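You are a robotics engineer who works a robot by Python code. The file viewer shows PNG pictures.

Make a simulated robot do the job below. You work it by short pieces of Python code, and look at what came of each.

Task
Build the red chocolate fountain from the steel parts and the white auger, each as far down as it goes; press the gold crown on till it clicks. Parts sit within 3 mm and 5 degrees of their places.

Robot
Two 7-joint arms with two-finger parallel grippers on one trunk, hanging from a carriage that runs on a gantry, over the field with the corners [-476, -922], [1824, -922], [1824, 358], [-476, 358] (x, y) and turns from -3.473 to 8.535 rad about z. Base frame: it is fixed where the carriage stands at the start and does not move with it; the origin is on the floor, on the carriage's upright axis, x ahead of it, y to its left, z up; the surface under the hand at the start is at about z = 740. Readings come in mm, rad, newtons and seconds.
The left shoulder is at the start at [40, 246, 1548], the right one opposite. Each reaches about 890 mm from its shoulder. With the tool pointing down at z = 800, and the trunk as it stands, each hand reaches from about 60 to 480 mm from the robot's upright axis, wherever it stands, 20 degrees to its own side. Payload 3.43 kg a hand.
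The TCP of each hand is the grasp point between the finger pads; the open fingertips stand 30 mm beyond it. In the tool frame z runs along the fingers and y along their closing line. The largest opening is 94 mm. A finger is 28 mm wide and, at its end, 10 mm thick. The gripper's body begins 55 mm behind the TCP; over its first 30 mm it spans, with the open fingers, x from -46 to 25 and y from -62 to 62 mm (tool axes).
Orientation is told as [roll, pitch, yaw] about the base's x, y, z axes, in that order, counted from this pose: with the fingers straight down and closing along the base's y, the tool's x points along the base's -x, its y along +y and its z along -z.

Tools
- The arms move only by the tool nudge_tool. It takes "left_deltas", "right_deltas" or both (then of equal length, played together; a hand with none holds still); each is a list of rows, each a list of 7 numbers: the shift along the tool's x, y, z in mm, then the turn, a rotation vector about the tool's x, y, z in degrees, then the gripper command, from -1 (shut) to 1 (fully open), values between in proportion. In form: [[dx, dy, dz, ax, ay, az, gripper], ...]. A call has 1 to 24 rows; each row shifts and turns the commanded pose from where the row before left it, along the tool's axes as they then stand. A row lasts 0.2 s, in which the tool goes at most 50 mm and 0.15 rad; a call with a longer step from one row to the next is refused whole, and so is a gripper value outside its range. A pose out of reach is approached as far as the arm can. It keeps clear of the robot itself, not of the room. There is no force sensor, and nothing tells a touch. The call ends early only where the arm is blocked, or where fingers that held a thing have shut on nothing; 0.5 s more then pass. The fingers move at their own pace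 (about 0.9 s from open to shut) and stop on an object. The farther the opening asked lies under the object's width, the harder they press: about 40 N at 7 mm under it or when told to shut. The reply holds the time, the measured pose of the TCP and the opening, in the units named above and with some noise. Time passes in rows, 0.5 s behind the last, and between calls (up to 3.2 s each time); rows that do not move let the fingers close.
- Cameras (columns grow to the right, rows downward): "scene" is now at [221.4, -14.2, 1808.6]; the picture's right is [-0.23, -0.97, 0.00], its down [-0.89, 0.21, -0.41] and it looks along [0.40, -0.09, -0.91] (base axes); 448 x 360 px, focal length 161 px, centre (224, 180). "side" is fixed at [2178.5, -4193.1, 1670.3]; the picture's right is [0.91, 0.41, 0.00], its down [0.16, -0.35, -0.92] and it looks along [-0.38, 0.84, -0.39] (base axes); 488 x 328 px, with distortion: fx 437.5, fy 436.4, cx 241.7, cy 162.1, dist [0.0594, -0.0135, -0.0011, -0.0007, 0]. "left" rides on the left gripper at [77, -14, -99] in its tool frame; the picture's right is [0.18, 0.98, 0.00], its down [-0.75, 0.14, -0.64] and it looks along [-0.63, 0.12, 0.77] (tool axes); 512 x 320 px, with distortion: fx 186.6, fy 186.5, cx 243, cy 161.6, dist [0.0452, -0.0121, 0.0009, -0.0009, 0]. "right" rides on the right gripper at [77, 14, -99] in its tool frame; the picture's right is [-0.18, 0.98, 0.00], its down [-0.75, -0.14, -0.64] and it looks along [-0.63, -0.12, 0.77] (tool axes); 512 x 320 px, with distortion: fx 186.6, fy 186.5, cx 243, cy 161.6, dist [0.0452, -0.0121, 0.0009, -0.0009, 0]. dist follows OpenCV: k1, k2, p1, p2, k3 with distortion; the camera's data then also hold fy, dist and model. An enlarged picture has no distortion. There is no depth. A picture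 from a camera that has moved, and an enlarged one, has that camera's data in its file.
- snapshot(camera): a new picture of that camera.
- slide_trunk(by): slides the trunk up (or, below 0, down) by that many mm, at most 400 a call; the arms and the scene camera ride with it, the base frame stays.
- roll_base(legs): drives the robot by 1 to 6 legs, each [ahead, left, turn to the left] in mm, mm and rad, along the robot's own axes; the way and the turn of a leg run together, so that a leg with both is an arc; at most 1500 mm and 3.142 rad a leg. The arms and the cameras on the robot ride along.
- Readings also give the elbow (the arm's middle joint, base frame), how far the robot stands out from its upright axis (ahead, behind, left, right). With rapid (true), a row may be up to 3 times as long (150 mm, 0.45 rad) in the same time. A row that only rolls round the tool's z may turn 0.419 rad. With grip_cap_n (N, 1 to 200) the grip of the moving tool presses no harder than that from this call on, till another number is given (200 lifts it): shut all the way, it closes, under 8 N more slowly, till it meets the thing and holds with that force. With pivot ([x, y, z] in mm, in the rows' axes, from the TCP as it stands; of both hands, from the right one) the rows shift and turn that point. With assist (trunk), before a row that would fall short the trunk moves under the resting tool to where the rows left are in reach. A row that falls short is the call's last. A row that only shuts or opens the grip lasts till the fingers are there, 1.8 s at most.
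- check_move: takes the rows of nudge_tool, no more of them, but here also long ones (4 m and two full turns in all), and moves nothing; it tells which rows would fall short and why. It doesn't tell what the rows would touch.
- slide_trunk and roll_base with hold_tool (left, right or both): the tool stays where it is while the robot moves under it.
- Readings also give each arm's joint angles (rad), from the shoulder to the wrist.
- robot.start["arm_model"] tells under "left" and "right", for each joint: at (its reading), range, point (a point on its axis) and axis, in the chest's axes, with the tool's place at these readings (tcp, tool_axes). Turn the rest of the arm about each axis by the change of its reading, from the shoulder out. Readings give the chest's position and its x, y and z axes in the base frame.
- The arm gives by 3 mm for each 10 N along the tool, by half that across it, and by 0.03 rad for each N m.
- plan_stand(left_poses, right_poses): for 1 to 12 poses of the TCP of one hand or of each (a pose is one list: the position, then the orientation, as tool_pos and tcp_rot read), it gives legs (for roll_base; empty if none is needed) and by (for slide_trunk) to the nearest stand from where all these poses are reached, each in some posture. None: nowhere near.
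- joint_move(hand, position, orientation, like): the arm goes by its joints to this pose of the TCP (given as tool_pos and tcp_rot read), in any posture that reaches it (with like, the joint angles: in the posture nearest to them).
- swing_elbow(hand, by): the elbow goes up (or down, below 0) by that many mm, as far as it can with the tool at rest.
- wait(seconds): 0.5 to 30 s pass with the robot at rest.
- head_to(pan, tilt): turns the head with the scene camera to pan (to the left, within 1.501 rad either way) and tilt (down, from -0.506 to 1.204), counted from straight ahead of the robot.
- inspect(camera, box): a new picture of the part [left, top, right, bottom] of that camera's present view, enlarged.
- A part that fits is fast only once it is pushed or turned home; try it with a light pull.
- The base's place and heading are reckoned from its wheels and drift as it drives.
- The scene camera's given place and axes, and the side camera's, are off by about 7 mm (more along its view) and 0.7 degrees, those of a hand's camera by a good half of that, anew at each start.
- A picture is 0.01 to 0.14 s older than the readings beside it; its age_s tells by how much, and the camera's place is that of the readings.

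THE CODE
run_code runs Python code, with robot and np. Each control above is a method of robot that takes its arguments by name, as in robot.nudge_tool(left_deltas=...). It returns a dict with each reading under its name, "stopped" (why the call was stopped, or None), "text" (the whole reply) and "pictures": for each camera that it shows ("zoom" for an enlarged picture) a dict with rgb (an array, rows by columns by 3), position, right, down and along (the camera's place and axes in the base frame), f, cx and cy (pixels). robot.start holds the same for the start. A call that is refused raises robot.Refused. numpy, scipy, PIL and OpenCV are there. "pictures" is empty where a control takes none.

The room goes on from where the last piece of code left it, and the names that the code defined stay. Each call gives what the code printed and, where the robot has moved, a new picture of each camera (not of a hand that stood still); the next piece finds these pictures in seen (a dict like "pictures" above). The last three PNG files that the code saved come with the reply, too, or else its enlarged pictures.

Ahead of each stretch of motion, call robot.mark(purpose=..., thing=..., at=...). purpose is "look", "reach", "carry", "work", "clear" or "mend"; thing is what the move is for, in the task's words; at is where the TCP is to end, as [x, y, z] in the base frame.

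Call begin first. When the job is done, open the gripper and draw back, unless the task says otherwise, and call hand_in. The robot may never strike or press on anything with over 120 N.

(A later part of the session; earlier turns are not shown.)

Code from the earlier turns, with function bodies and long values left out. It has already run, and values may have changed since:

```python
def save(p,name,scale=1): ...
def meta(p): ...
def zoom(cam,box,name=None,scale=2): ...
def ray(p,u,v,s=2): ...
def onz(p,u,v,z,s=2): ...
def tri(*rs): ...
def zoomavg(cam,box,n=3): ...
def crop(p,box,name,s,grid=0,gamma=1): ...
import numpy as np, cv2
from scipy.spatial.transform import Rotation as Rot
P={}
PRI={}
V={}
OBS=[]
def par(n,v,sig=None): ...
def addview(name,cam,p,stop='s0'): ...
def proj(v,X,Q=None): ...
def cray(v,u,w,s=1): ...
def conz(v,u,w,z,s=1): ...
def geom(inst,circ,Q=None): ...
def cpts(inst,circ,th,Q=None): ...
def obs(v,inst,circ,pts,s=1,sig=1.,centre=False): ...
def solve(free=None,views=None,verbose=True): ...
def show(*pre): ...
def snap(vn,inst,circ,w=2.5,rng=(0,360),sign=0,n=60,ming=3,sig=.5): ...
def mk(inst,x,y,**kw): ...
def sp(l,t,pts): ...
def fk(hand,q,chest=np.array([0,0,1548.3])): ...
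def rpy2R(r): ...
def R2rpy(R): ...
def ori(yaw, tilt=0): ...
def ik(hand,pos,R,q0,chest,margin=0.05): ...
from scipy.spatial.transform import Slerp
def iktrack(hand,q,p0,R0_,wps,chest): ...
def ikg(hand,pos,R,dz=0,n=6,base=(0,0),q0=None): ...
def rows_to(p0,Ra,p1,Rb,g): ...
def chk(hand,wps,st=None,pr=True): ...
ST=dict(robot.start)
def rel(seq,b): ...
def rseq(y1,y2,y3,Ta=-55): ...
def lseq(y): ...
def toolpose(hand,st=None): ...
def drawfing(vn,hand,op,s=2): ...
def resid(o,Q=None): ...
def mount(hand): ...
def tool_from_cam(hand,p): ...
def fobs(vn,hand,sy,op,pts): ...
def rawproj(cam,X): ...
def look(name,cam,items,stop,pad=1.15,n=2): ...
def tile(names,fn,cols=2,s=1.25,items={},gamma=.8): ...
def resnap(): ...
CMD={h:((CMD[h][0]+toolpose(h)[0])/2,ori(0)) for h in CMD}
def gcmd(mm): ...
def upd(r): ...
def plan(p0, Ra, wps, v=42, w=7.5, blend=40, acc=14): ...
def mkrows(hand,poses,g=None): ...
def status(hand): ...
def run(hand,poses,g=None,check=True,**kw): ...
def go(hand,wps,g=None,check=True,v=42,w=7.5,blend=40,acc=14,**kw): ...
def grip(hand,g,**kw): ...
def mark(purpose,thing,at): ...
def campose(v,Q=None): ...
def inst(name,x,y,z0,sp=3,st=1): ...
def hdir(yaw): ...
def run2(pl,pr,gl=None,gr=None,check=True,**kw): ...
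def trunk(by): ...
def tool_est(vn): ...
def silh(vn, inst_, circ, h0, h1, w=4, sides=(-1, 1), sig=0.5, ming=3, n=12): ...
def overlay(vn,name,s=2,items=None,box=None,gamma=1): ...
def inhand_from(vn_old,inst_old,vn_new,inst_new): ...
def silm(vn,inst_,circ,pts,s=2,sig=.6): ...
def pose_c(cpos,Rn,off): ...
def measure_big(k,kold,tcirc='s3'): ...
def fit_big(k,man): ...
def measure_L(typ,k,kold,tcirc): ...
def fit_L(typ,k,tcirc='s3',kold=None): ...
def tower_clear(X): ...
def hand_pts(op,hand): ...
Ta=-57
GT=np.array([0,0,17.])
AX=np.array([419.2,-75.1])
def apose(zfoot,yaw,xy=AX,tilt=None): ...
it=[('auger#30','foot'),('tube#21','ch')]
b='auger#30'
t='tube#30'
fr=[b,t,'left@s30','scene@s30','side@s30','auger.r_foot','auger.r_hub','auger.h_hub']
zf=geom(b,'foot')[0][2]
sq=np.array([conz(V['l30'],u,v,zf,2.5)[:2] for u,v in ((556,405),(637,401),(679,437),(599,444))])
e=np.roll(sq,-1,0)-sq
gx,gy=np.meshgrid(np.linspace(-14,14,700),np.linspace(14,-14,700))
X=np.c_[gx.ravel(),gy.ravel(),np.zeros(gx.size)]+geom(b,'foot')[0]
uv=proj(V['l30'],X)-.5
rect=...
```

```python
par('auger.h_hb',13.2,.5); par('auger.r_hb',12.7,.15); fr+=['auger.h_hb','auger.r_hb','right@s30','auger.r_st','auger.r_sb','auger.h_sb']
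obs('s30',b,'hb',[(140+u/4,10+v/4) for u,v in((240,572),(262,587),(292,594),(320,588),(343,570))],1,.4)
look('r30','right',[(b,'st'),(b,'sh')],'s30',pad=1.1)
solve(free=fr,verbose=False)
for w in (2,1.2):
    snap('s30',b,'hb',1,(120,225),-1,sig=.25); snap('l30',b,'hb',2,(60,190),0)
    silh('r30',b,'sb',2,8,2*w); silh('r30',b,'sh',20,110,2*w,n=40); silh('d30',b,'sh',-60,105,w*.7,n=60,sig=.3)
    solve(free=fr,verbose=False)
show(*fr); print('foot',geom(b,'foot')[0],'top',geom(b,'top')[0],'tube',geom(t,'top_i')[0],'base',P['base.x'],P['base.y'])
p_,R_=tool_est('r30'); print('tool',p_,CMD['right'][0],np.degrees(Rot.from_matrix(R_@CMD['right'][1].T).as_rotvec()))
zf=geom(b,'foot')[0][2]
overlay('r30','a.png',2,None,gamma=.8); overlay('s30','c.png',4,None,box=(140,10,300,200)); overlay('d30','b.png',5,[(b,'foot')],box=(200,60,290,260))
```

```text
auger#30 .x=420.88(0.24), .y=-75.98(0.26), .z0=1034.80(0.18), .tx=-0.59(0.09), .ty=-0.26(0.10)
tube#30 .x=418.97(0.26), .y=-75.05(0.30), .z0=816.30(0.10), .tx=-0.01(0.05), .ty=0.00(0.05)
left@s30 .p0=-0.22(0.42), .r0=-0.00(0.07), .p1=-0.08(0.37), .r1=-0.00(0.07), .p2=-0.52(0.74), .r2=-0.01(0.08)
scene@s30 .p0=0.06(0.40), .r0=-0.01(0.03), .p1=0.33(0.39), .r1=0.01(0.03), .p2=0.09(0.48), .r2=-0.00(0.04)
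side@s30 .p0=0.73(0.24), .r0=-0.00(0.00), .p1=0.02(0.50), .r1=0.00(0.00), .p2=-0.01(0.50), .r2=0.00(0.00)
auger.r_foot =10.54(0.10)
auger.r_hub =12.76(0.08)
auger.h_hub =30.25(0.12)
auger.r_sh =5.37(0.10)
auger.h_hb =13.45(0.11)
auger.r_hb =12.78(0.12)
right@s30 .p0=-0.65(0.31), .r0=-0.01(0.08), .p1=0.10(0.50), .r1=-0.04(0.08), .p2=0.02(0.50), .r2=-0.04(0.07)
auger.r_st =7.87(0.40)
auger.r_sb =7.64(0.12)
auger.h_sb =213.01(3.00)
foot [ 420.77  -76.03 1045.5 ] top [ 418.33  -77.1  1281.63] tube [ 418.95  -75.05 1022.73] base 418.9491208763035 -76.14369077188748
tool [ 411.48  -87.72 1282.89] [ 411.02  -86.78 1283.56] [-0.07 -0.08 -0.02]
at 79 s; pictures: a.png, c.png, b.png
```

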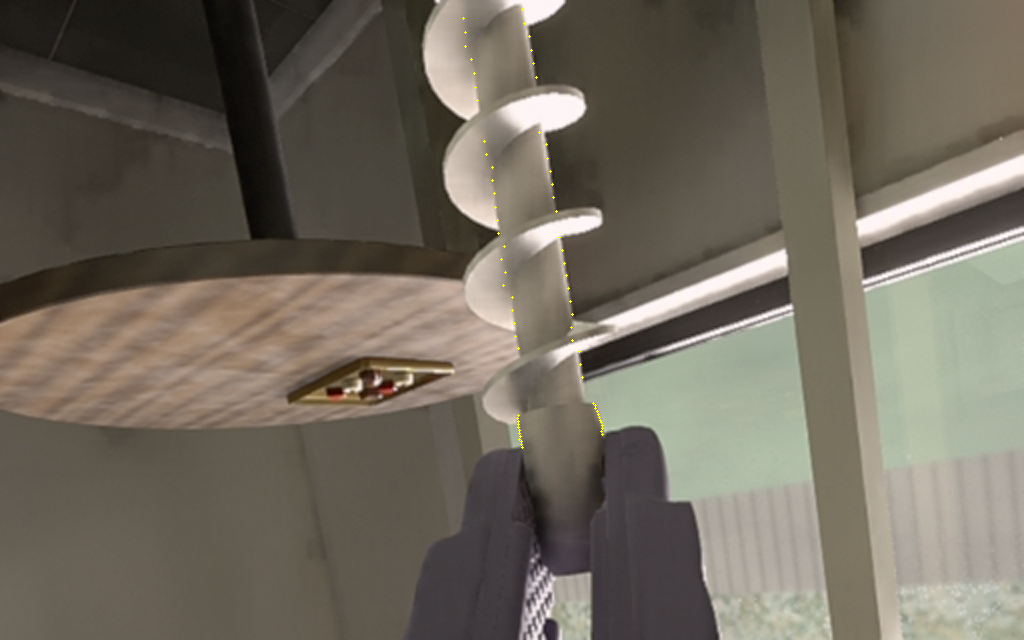

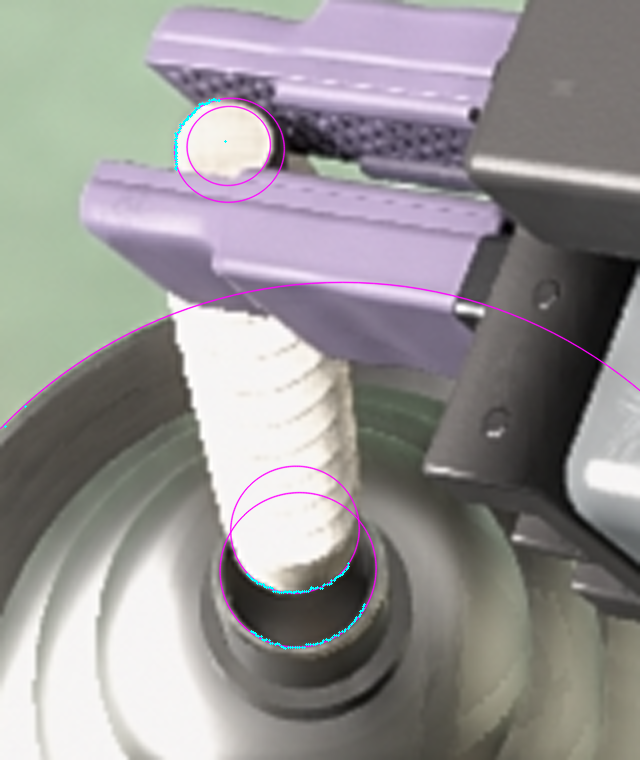

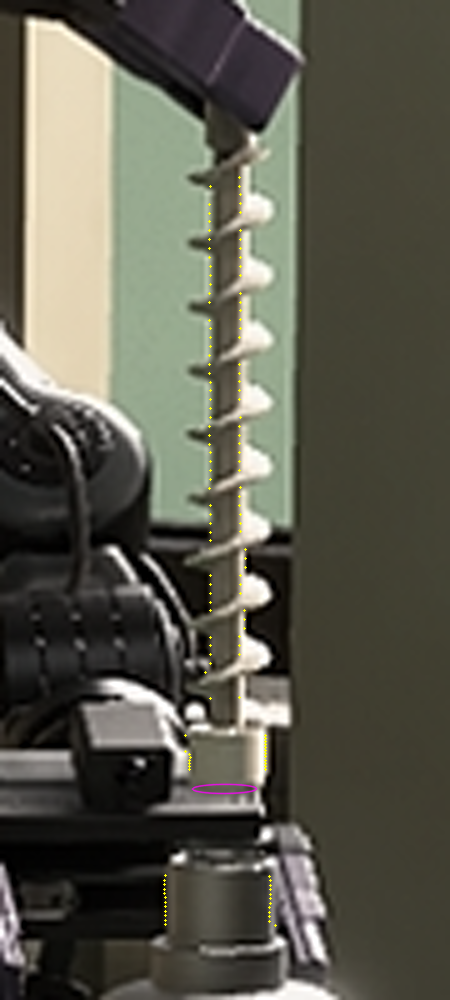

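```python
par('auger.r_sh',6,.3); par('auger.r_st',8,.15); par('auger.r_sb',8,.15); par('auger.h_sb',215,1)
look('s30t','scene',[(b,'st')],'s30',n=4)
OBS[:]=[o for o in OBS if not(o['v']=='s30' and o['inst']==b and o['circ'] in('st','top'))]
P[b+'.tx']=-.3;P[b+'.ty']=0
for w in (1.5,1.):
    silh('d30',b,'sh',-60,105,w*.8,sides=(-1,),n=60,sig=.3); silh('d30',b,'sb',1,6,w,n=4,sig=.3); silh('r30',b,'sh',20,110,2*w,n=40,sides=(-1,))
    snap('s30t',b,'st',w*1.3,(-60,110),0)
    solve(free=fr,verbose=False)
show(b,'auger.r_s'); print('foot',geom(b,'foot')[0],'top',geom(b,'top')[0],'tube',geom(t,'top_i')[0],'base',P['base.x'],P['base.y'])
p_,R_=tool_est('r30'); print('tool',p_,CMD['right'][0],np.degrees(Rot.from_matrix(R_@CMD['right'][1].T).as_rotvec()))
c=proj(V['s30t'],geom(b,'st')[0])[0].astype(int)
overlay('s30t','c.png',10,[(b,'top')],box=(c[0]-30,c[1]-30,c[0]+30,c[1]+30),gamma=2); overlay('d30','b.png',5,[(b,'foot')],box=(200,60,290,260))
```

```text
auger#30 .x=421.01(0.24), .y=-76.17(0.26), .z0=1034.81(0.18), .tx=-0.60(0.06), .ty=0.06(0.07)
auger.r_s t=7.95(0.12), b=7.77(0.09), h=5.80(0.13)
foot [ 420.9   -76.16 1045.51] top [ 418.41  -75.91 1281.64] tube [ 419.06  -75.15 1022.72] base 418.9491208763035 -76.14369077188748
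tool [ 410.93  -87.34 1282.89] [ 411.02  -86.78 1283.56] [-0.05 -0.06  0.02]
at 79 s; pictures: c.png, b.png
```

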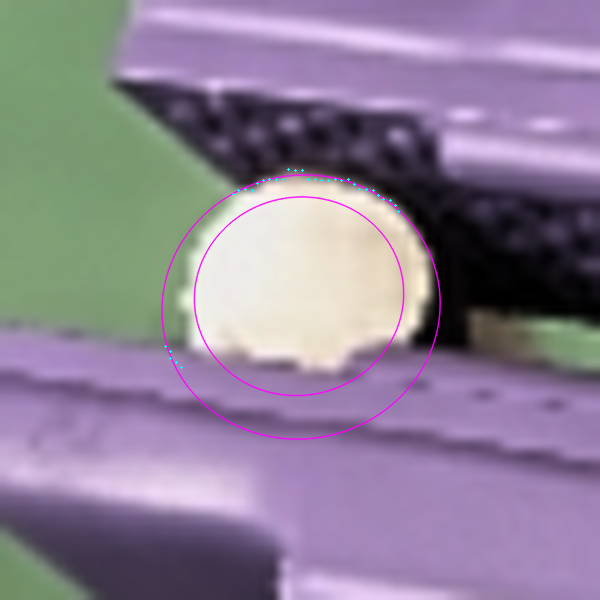

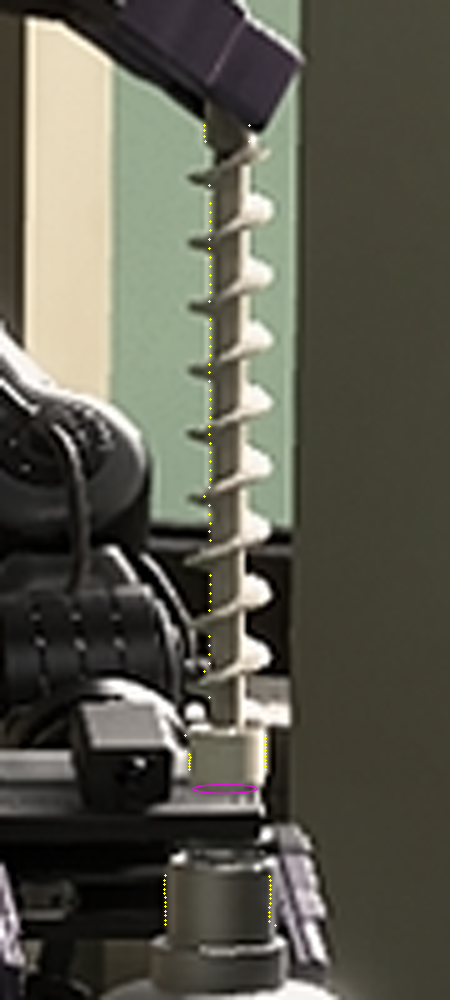

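```python
pc,Rc=CMD['right']
foot0=np.array([420.85,-76.1,1045.5]); FT=Rc.T@(foot0-pc)
Rn=Rot.from_euler('z',-2.6,degrees=True).as_matrix()@Rot.from_euler('y',.55,degrees=True).as_matrix()@Rc
def fpose(x,y,z,Rr=None): return pose_c([x,y,z],Rn if Rr is None else Rr,FT)
Rh=Slerp([0,1],Rot.from_matrix([Rc,Rn]))(.6).as_matrix()
poses=[fpose(419.8,-75.5,1041,Rh)]+[fpose(419.05,-75.15,z) for z in (1034,1026,1018,1010,1003,996,989,984)]
r=run('right',poses)
look('l31','left',[('tube#21','ch'),[419,-75,1065]],'s31',n=3); look('s31','scene',[('base','rim'),[419,-75,1225]],'s31',n=3); look('d31','side',[('tube#21','s3'),('auger#30','top')],'s31',n=4)
look('r31','right',[np.array([[419,-75,1220],[419,-75,1073]])],'s31',pad=1.1)
tile(['l31','s31','d31','r31'],'a.png',items={k:[('tube#30','ch')] for k in('l31','s31','d31')})
```

```text
right t 81.3 pos [ 411.8  -87.9 1222. ] err [ 0.77 -2.42 -0.14] roterr deg [ 0.14 -0.16  0.08] open 14.6 q [-0.038, 0.337, -0.295, 2.199, -0.955, -0.719, 0.71] elbow [58.1, -408.6, 1220.9] chest [-0.0, -55.0, 1549.7]
at 81 s; pictures: scene, right, side, a.png
```

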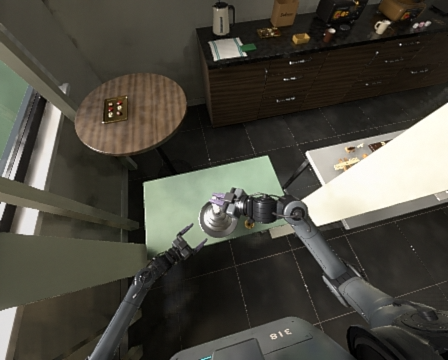

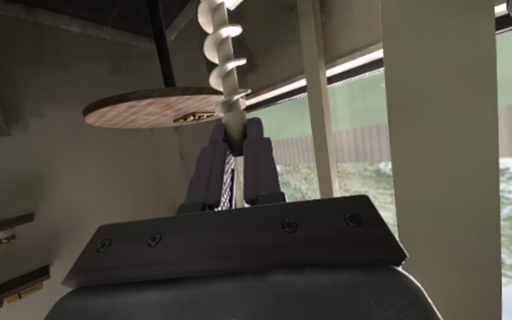

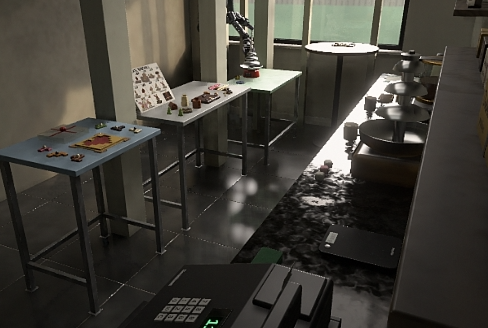

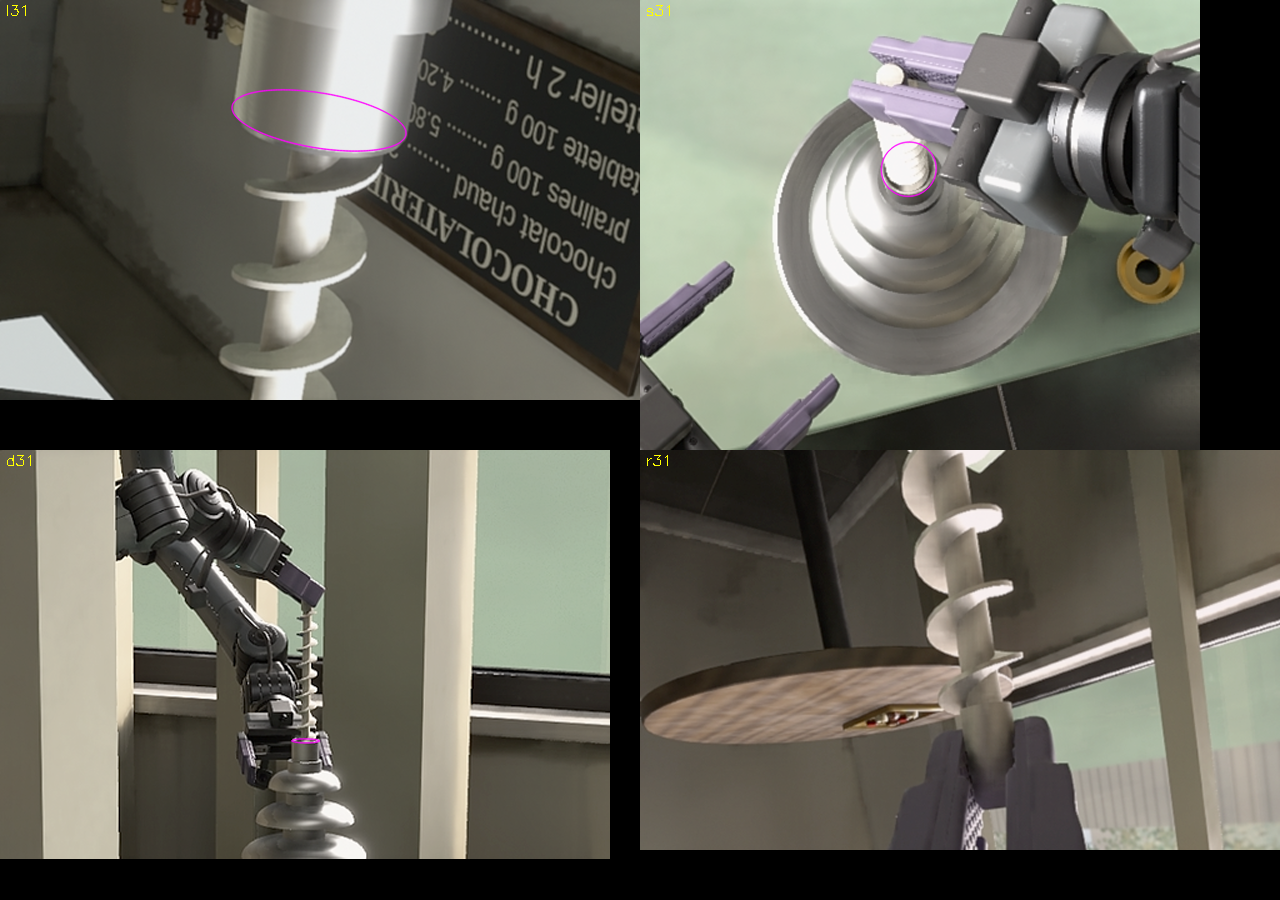

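```python
poses=plan(*CMD['right'],[fpose(418.9,-75.3,836)],v=22,acc=7)+[fpose(418.9,-75.3,835),fpose(418.9,-75.3,834)]
r=run('right',poses)
k=32;b='auger#32';t='tube#32'
inst(b,419,-75.5,834-10.7,4,1); inst(t,419.1,-75.1,P['tube#6.z0'],.4,.05); PRI[t+'.z0']=(P['tube#6.z0'],.1)
look('l32','left',[(t,'ch'),(b,'st')],'s32',n=3); look('r32','right',[(t,'ch'),(b,'st'),('small#26','top_o')],'s32',n=3); look('s32','scene',[('base','rim'),(b,'st')],'s32',n=3); look('r32w','right',[(t,'ch'),(b,'st'),('mid#22','top_o')],'s32',n=3)
tile(['l32','r32','s32','r32w'],'a.png',items={k:[(t,'ch'),(b,'sb'),(b,'st')] for k in('l32','s32','r32','r32w')})
print(np.degrees(Rot.from_matrix(tool_from_cam('right',V['r32'])[1]@CMD['right'][1].T).as_rotvec()),tool_from_cam('right',V['r32'])[0]-CMD['right'][0])
```

```text
right t 83.9 pos [ 413.3  -87.5 1072.5] err [ 2.42 -1.87  0.36] roterr deg [ 0.14 -0.16  0.08] open 14.6 q [-0.175, 0.284, -0.36, 1.826, -0.602, -0.463, 0.194] elbow [10.3, -385.3, 1222.2] chest [-0.0, -55.0, 1549.3]
[ 0.14 -0.2  -0.02] [ 2.58 -0.72 -1.44]
at 84 s; pictures: scene, right, side, a.png
```

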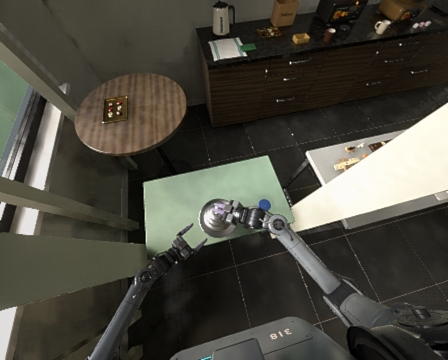

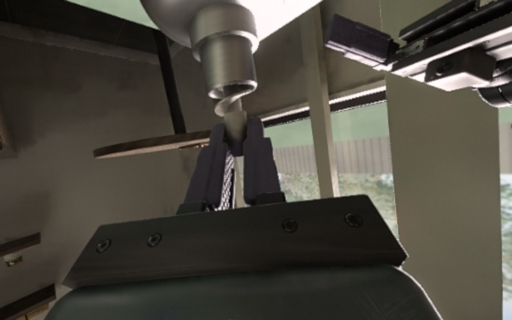

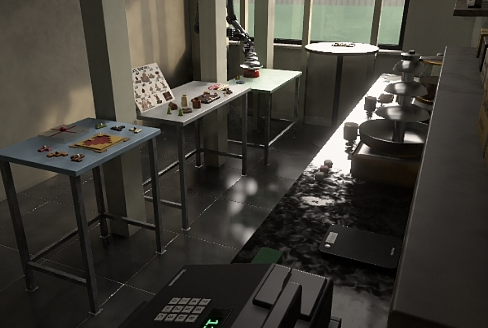

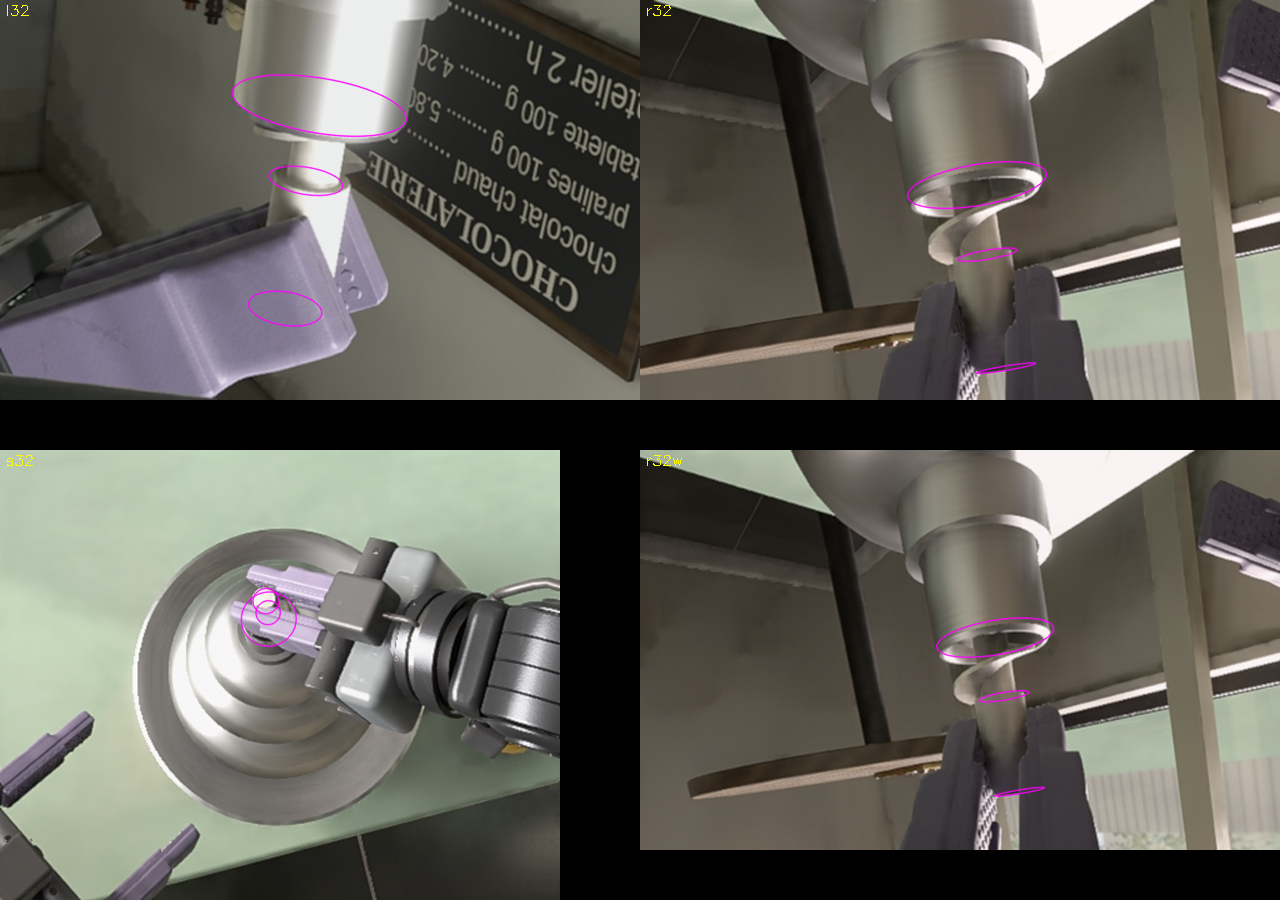

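```python
fr=[b,t,'left@s32','right@s32','scene@s32','auger.h_sb']
P[b+'.x']+=1.8; P[b+'.y']-=.3; PRI[b+'.tx']=(-.05,.05); PRI[b+'.ty']=(-.15,.05)
for h in('left','right'):
    for i in range(3): PRI[f'{h}@s32.p{i}']=(0,1.)
for w in (3,1.5):
    silh('l32',t,'ch',-18,-2,w); snap('l32',t,'top_o',w,(70,180),0); silh('l32',b,'sb',1,6,w,n=6); silh('l32',b,'sh',104,111,w,n=6)
    silh('r32',t,'ch',-18,-2,w); snap('r32',t,'top_o',w,(0,110),0); silh('r32',b,'sb',1,5,w,n=6)
    snap('s32','base','rim',w,(30,250))
    solve(free=fr,verbose=False)
show(b,t,'auger.h_sb'); print('foot',geom(b,'foot')[0],'stub',geom(b,'sb')[0],'tube',geom(t,'top_i')[0]); print(tool_est('r32')[0],CMD['right'][0])
overlay('l32','a.png',2);overlay('r32','b.png',3,box=(130,0,400,320))
```

```text
auger#32 .x=420.60(0.43), .y=-75.10(0.46), .z0=823.85(4.00), .tx=-0.05(0.05), .ty=-0.15(0.05)
tube#32 .x=419.16(0.36), .y=-75.18(0.36), .z0=816.29(0.10), .tx=0.00(0.05), .ty=-0.00(0.05)
auger.h_sb =215.01(1.00)
foot [420.59 -75.13 834.55] stub [ 420.43  -75.65 1038.86] tube [ 419.16  -75.18 1022.72]
[ 413.28  -85.87 1069.84] [ 410.88  -85.63 1072.14]
at 84 s; pictures: a.png, b.png
```

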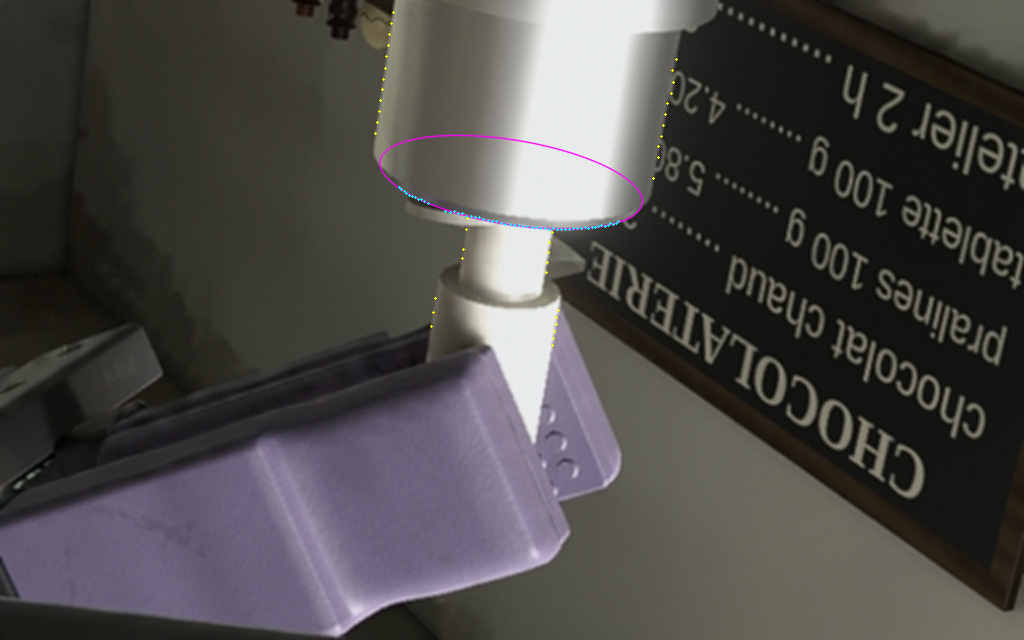

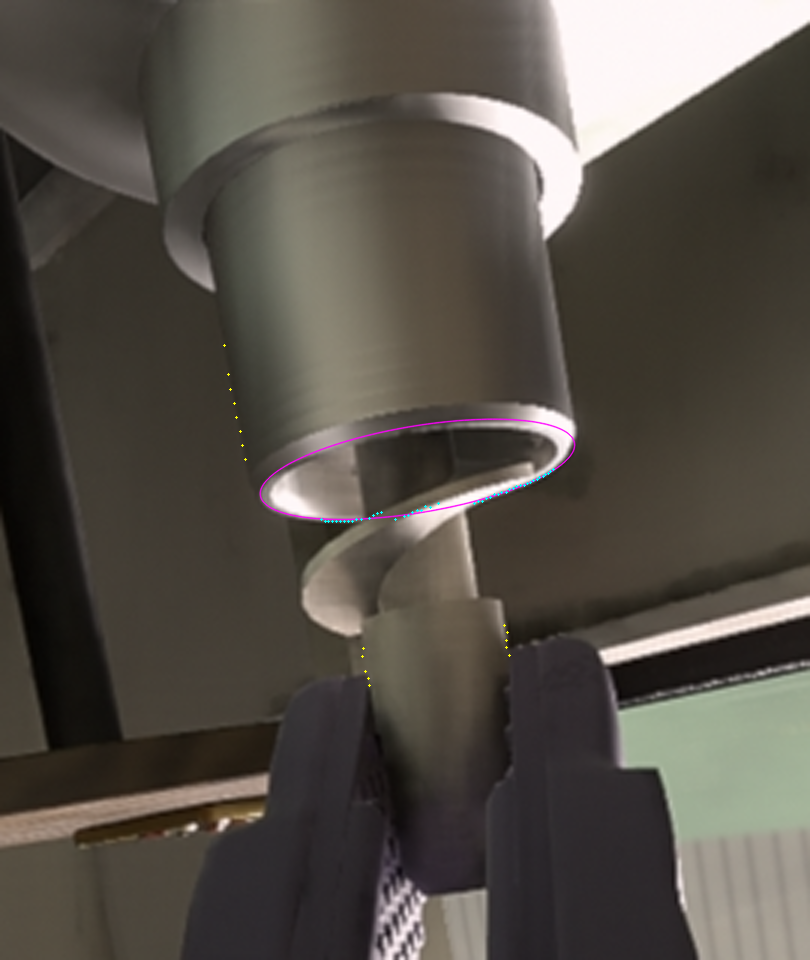

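```python
pc,Rc=CMD['right']
def stubz(k):
    b=f'auger#{k}'; t=f'tube#{k}'; s=f's{k}'
    inst(b,419.3,-75.8,ST['right_tool_pos'][2]-238.3-10.7,4,.1); inst(t,419.1,-75.1,P['tube#6.z0'],.4,.05); PRI[t+'.z0']=(P['tube#6.z0'],.1)
    look(f'l{k}','left',[('tube#32','ch'),('auger#32','st')],s,n=3); p=zoomavg('right',[160,50,310,160],3); addview(f'r{k}','right',p,s)
    look(f'd{k}','side',[('base','rim'),('tube#6','ch')],s,n=4)
stubz('32b')
r=run('right',[(pc+d_,Rc) for d_ in ([-1.2,-.5,-1.2],[-1.6,-.7,-2.8],[-1.7,-.7,-4.5],[-1.7,-.7,-6.2],[-1.7,-.7,-8],[-1.7,-.7,-9.5])])
stubz(33)
print(tool_from_cam('right',V['r32b'])[0],tool_from_cam('right',V['r33'])[0])
tile(['l32b','l33','r32b','r33'],'a.png')
```

```text
right t 85.7 pos [ 410.9  -87.3 1062.6] err [ 1.72 -0.97 -0.04] roterr deg [-0.05 -0.22  0.01] open 14.6 q [-0.18, 0.283, -0.365, 1.803, -0.585, -0.447, 0.171] elbow [12.0, -386.0, 1217.4] chest [0.1, -55.1, 1549.3]
[ 413.46  -86.34 1070.71] [ 409.97  -88.48 1061.91]
at 86 s; pictures: scene, right, side, a.png
```

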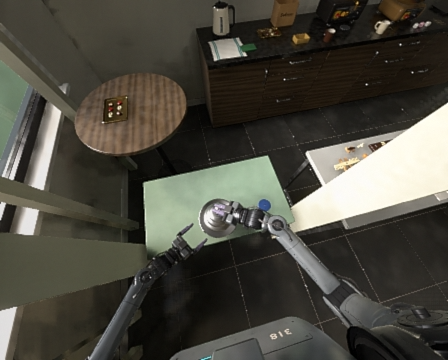

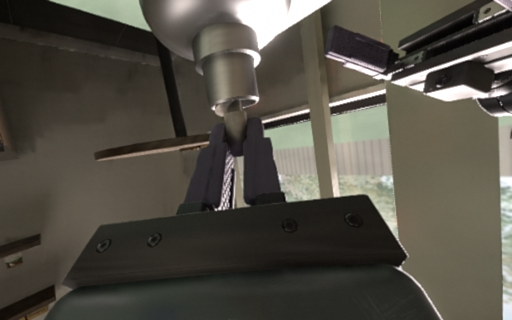

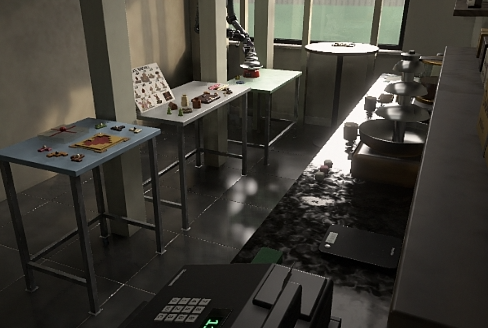

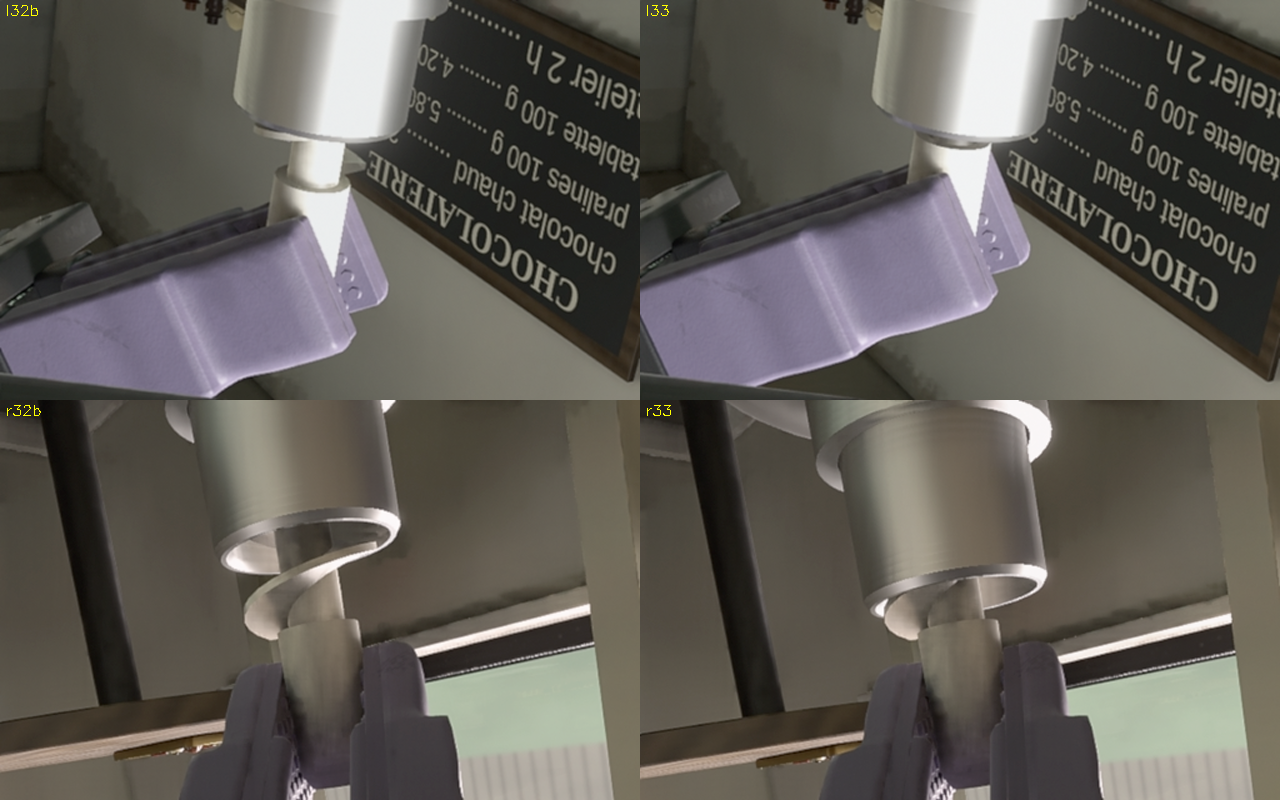

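```python
pc,Rc=CMD['right']
r=run('right',[(pc+[0,0.1,-d_],Rc) for d_ in (2.5,5,7.5,9.5,11)])
stubz(34)
print(tool_from_cam('right',V['r34'])[0])
tile(['l33','l34','r33','r34'],'a.png')
```

```text
right t 86.9 pos [ 409.9  -87.5 1053.9] err [ 0.72 -1.27  2.26] roterr deg [-0.03 -0.19 -0.12] open 14.6 q [-0.178, 0.279, -0.368, 1.773, -0.572, -0.422, 0.152] elbow [7.2, -385.4, 1218.3] chest [0.1, -55.1, 1549.3]
[ 408.75  -88.6  1053.65]
at 87 s; pictures: scene, right, side, a.png
```

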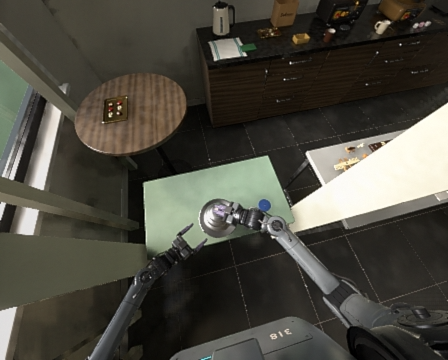

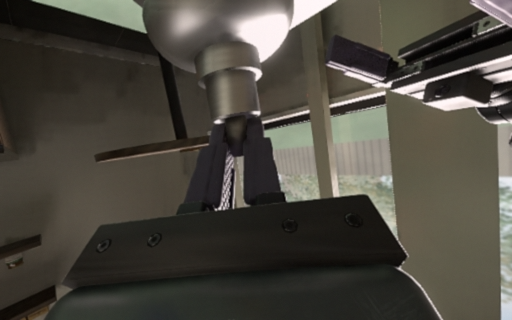

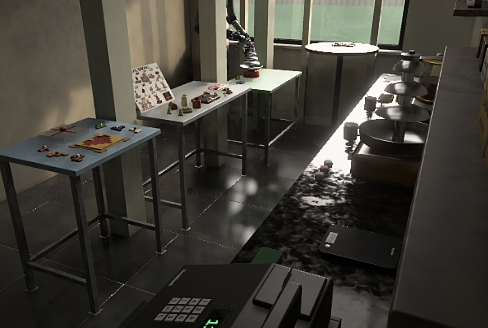

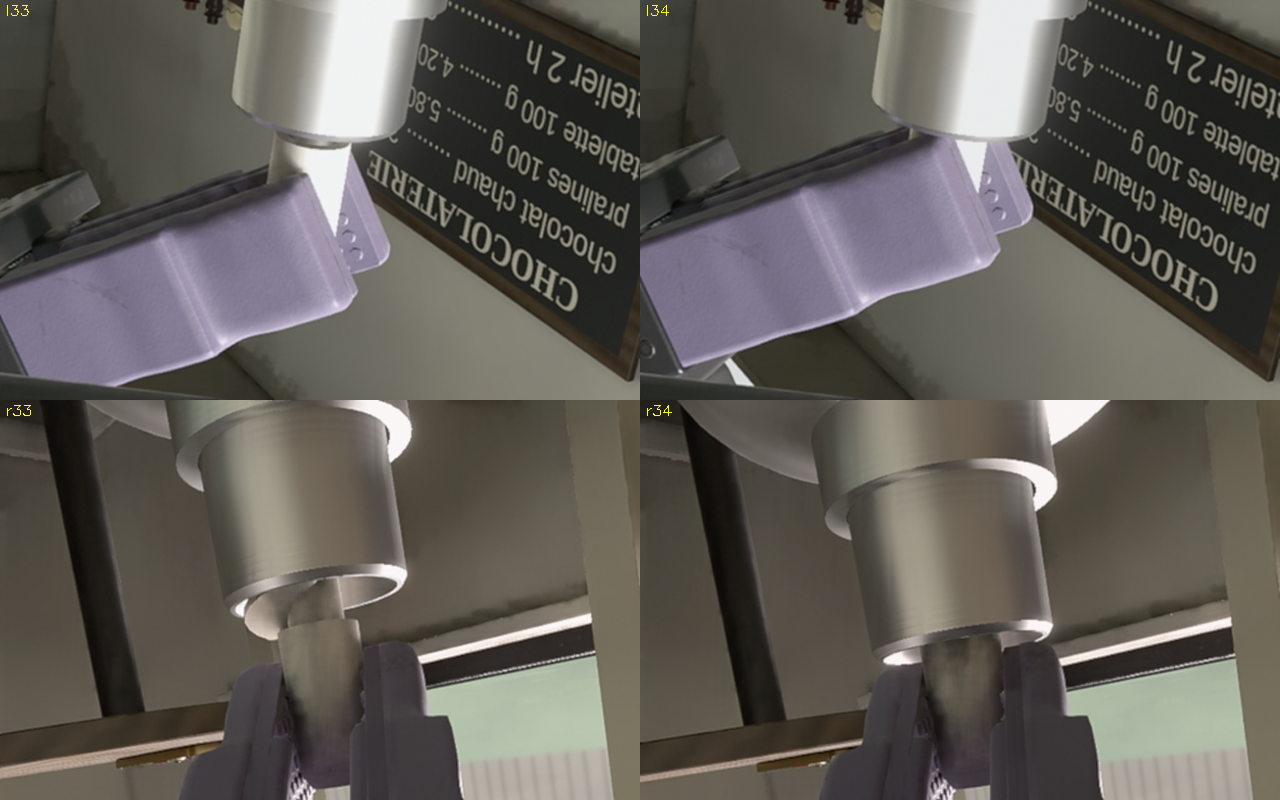

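```python
pc,Rc=CMD['right']; yc=52; Rv=ori(yc,0)
for w in(1.5,1): snap('s27','crown','top_o',w,(0,360),0); snap('sE','crown','top_o',w,(0,360),0); snap('s1b','crown','top_o',w,(0,360),0); snap('s30','crown','top_o',w,(0,360),0); snap('s27','base','rim',w,(-170,-30),0); solve(free=['crown.','scene@s27'],verbose=False)
show('crown.')
gc=np.array([P['crown.x'],P['crown.y'],740+P['crown.h_top']+14])
p1=pc+[0,0,2.6]
wps=[(p1-45*hdir(yc)+[0,0,16],Rc),([gc[0]+8,gc[1]+30,1040],ori(yc,-25)),([gc[0],gc[1],930],Rv),(gc+[0,0,30],Rv)]
poses=[(p1,Rc),(p1,Rc)]+plan(p1,Rc,wps,blend=[20,50,40],acc=11)
g=[-1,gcmd(40),gcmd(40),gcmd(40)]+[gcmd(74)]*(len(poses)-4)
print(len(poses),[round(tower_clear(hand_pts(40 if i<5 else 74,'right')@R_.T+p_)) for i,(p_,R_) in enumerate(poses+[(gc,Rv)])])
print(robot.check_move(right_deltas=mkrows('right',poses,g))['text'])
chk('right',wps+[(gc,Rv),([gc[0],gc[1],1020],Rv),([385,-160,1110],Rv),([419,-75,1110],Rv),([419,-75,1040],Rv)]);
```

```text
crown. x=348.12(0.15), y=-254.95(0.17), h_top=30.57(0.46), r_top_o=28.08(0.10), r_top_i=27.00(20.00), h_in=15.00(20.00), r_in_o=19.00(20.00), r_in_i=11.00(20.00)
18 [3, 3, 5, 15, 34, 51, 61, 72, 81, 89, 86, 84, 74, 58, 56, 46, 34, 31, 24]
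every row is in reach
every row is in reach
at 87 s; pictures: scene, side
```

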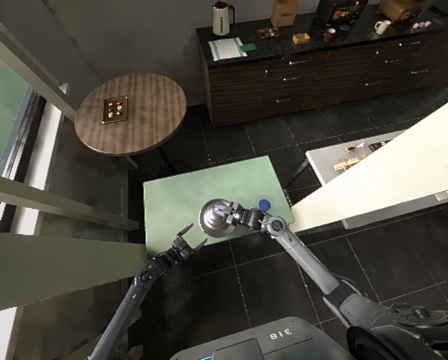

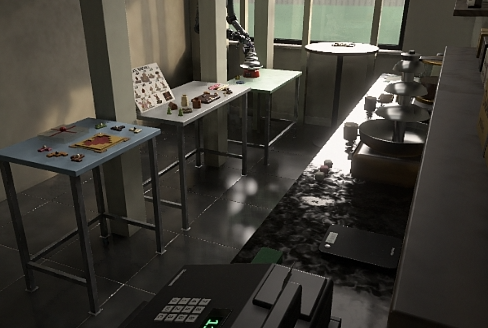

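```python
mark('clear','white auger',p1)
r=run('right',poses[:2],g[:2])
mark('reach','gold crown',gc)
r=run('right',poses[2:],g[2:])
look('r35','right',[('crown','top_o'),[gc[0],gc[1],740]],'s35',pad=1.3)
inst('auger#35',419,-75.8,816.3-10.7,3,.5); inst('tube#35',419.1,-75.1,P['tube#6.z0'],.5,.05); PRI['tube#35.z0']=(P['tube#6.z0'],.1)
look('l35','left',[('tube#35','ch'),('auger#35','st'),('small#26','top_o')],'s35'); look('s35','scene',[('base','rim'),('auger#35','st')],'s35',n=3); look('d35','side',[('base','rim'),('tube#6','ch'),('crown','top_o')],'s35',n=4)
it=[('tube#35','ch'),('auger#35','top'),('auger#35','st')]
tile(['r35','l35','s35','d35'],'a.png',items={'r35':[('crown','top_o')],'l35':it,'s35':it,'d35':it})
```

```text
right t 88.0 pos [ 407.6  -88.2 1053.9] err [-1.58 -1.97 -0.34] roterr deg [-0.03 -0.19 -0.12] open 39.5 q [-0.182, 0.281, -0.368, 1.78, -0.574, -0.426, 0.155] elbow [11.0, -385.4, 1220.9] chest [-0.0, -55.1, 1549.3]
right t 91.8 pos [ 348.  -257.4  814.4] err [-0.12 -2.45 -0.17] roterr deg [ 0.01 -0.08  0.08] open 73.3 q [0.192, 0.361, -0.761, 1.049, -0.609, -0.841, 0.321] elbow [124.6, -401.2, 1232.4] chest [-0.0, -55.1, 1549.0]
at 92 s; pictures: scene, right, side, a.png
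```

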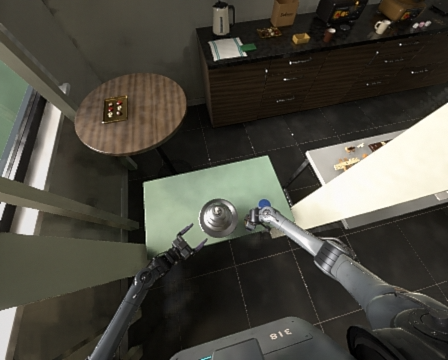

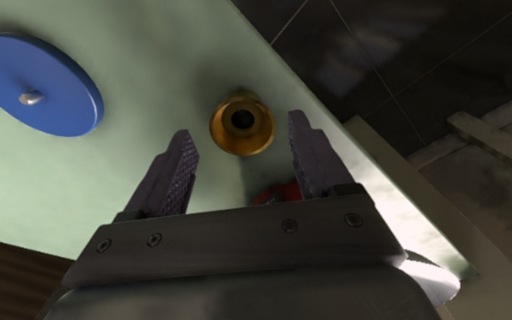

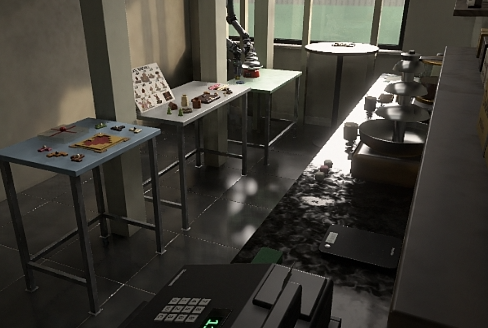

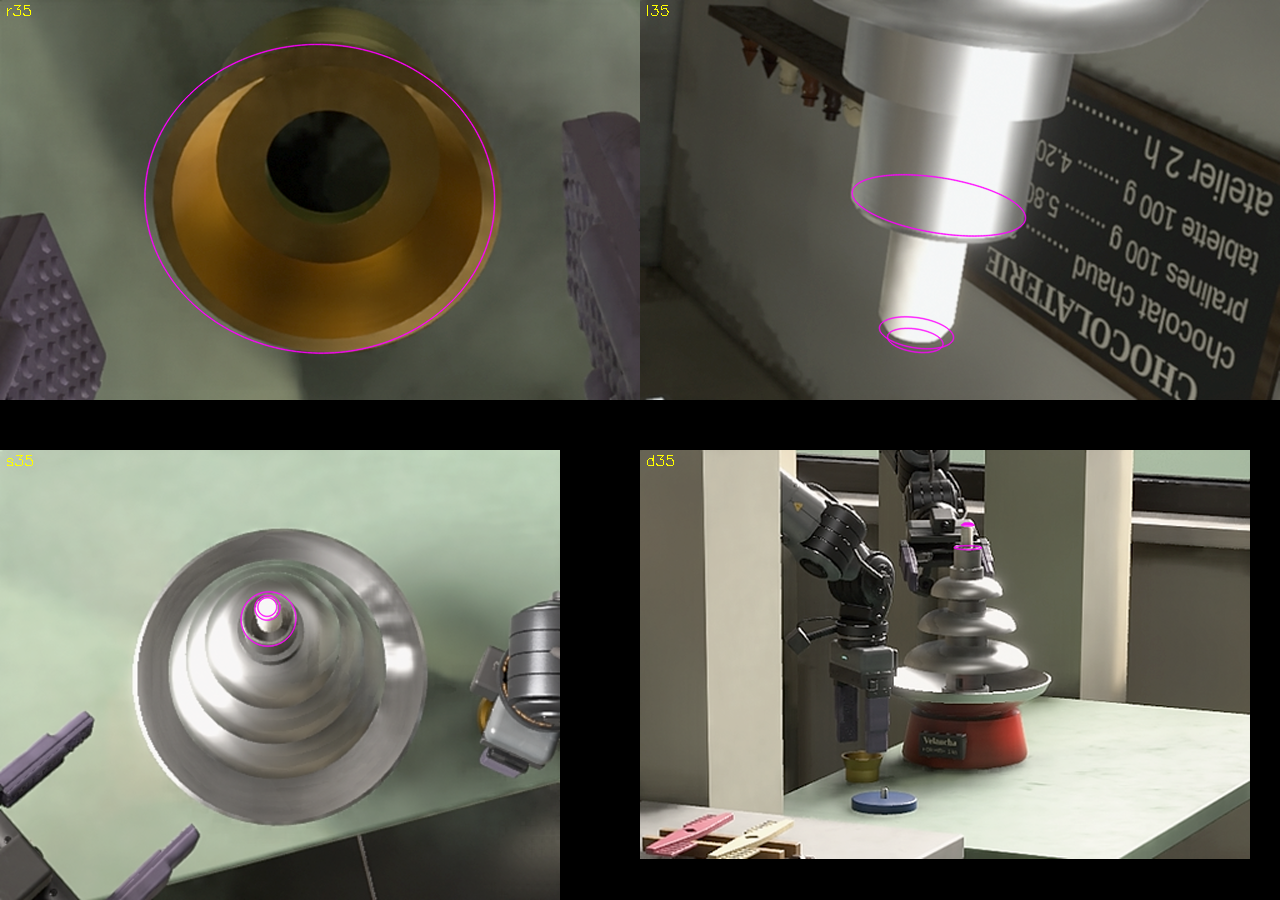

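```python
par('crown.r_bot',22,1); par('crown.h_un',12,3); par('crown.r_un',10.7,.5)
s=1.25
obs('r35','crown','top_o',[(153,200),(200,300),(326,353),(450,300),(502,190),(440,85)],s)
obs('r35','crown','top_i',[(172,200),(325,339),(483,190),(230,92)],s)
obs('r35','crown','in_o',[(216,165),(327,264),(440,162),(260,85)],s)
obs('r35','crown','in_i',[(264,168),(327,110),(391,165),(328,222)],s)
obs('r35','crown','un',[(327,212),(280,192),(377,192)],s); obs('r35','crown','bot',[(328,7),(260,28),(400,32)],s)
fr=['crown.','right@s35','auger#35','tube#35','left@s35','scene@s35']
for i in range(3): PRI[f'right@s35.p{i}']=(0,1.)
solve(free=fr,verbose=False)
P['auger#35.z0']-=1.8
for w in(2,1.2):
    snap('r35','crown','top_o',w,(-70,170)); snap('r35','crown','top_i',w,(-70,170)); snap('r35','crown','in_i',w,(150,310),1); snap('r35','crown','in_o',w,(-40,150)); snap('r35','crown','bot',w,(190,275),0,ming=2); snap('r35','crown','un',w,(10,95),1,ming=2)
    silh('l35','tube#35','ch',-18,-2,w); snap('l35','tube#35','top_o',w,(70,180),0); silh('l35','auger#35','st',-15,-2,w*1.5); snap('l35','auger#35','top',w*1.5,(80,165),-1)
    snap('s35','tube#35','top_i',1.2,(80,280),1); snap('s35','base','rim',w,(0,360)); snap('s35','auger#35','st',1.2,(-100,100),-1)
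    solve(free=fr,verbose=False)
show('crown.','auger#35','tube#35'); print('auger top',geom('auger#35','top')[0],'tube top',geom('tube#35','top_i')[0])
p_,R_=tool_est('r35'); dC=geom('crown','top_o')[0]-p_; print(p_,dC)
overlay('r35','a.png',2,gamma=.7); overlay('l35','b.png',1.5)
c=proj(V['d35'],geom('crown','top_o')[0])[0].astype(int); overlay('d35','c.png',12,[('crown','top_o'),('crown','bot')],box=(c[0]-25,c[1]-12,c[0]+25,c[1]+28),gamma=.7)
```

```text
crown. x=348.09(0.14), y=-254.89(0.15), h_top=30.76(0.38), r_top_o=28.03(0.09), r_top_i=24.96(0.09), h_in=14.79(0.47), r_in_o=19.44(0.15), r_in_i=10.89(0.09), r_bot=22.87(0.18), h_un=10.97(0.72), r_un=10.79(0.32)
auger#35 .x=418.64(1.64), .y=-75.43(1.69), .z0=802.62(0.19), .tx=-0.06(0.39), .ty=0.01(0.40)
tube#35 .x=419.28(0.28), .y=-75.21(0.29), .z0=816.30(0.10), .tx=0.01(0.05), .ty=-0.00(0.05)
auger top [ 418.37  -75.4  1049.46] tube top [ 419.3   -75.22 1022.73]
[ 348.06 -257.28  813.8 ] [  0.02   2.39 -43.01]
at 92 s; pictures: a.png, b.png, c.png
```

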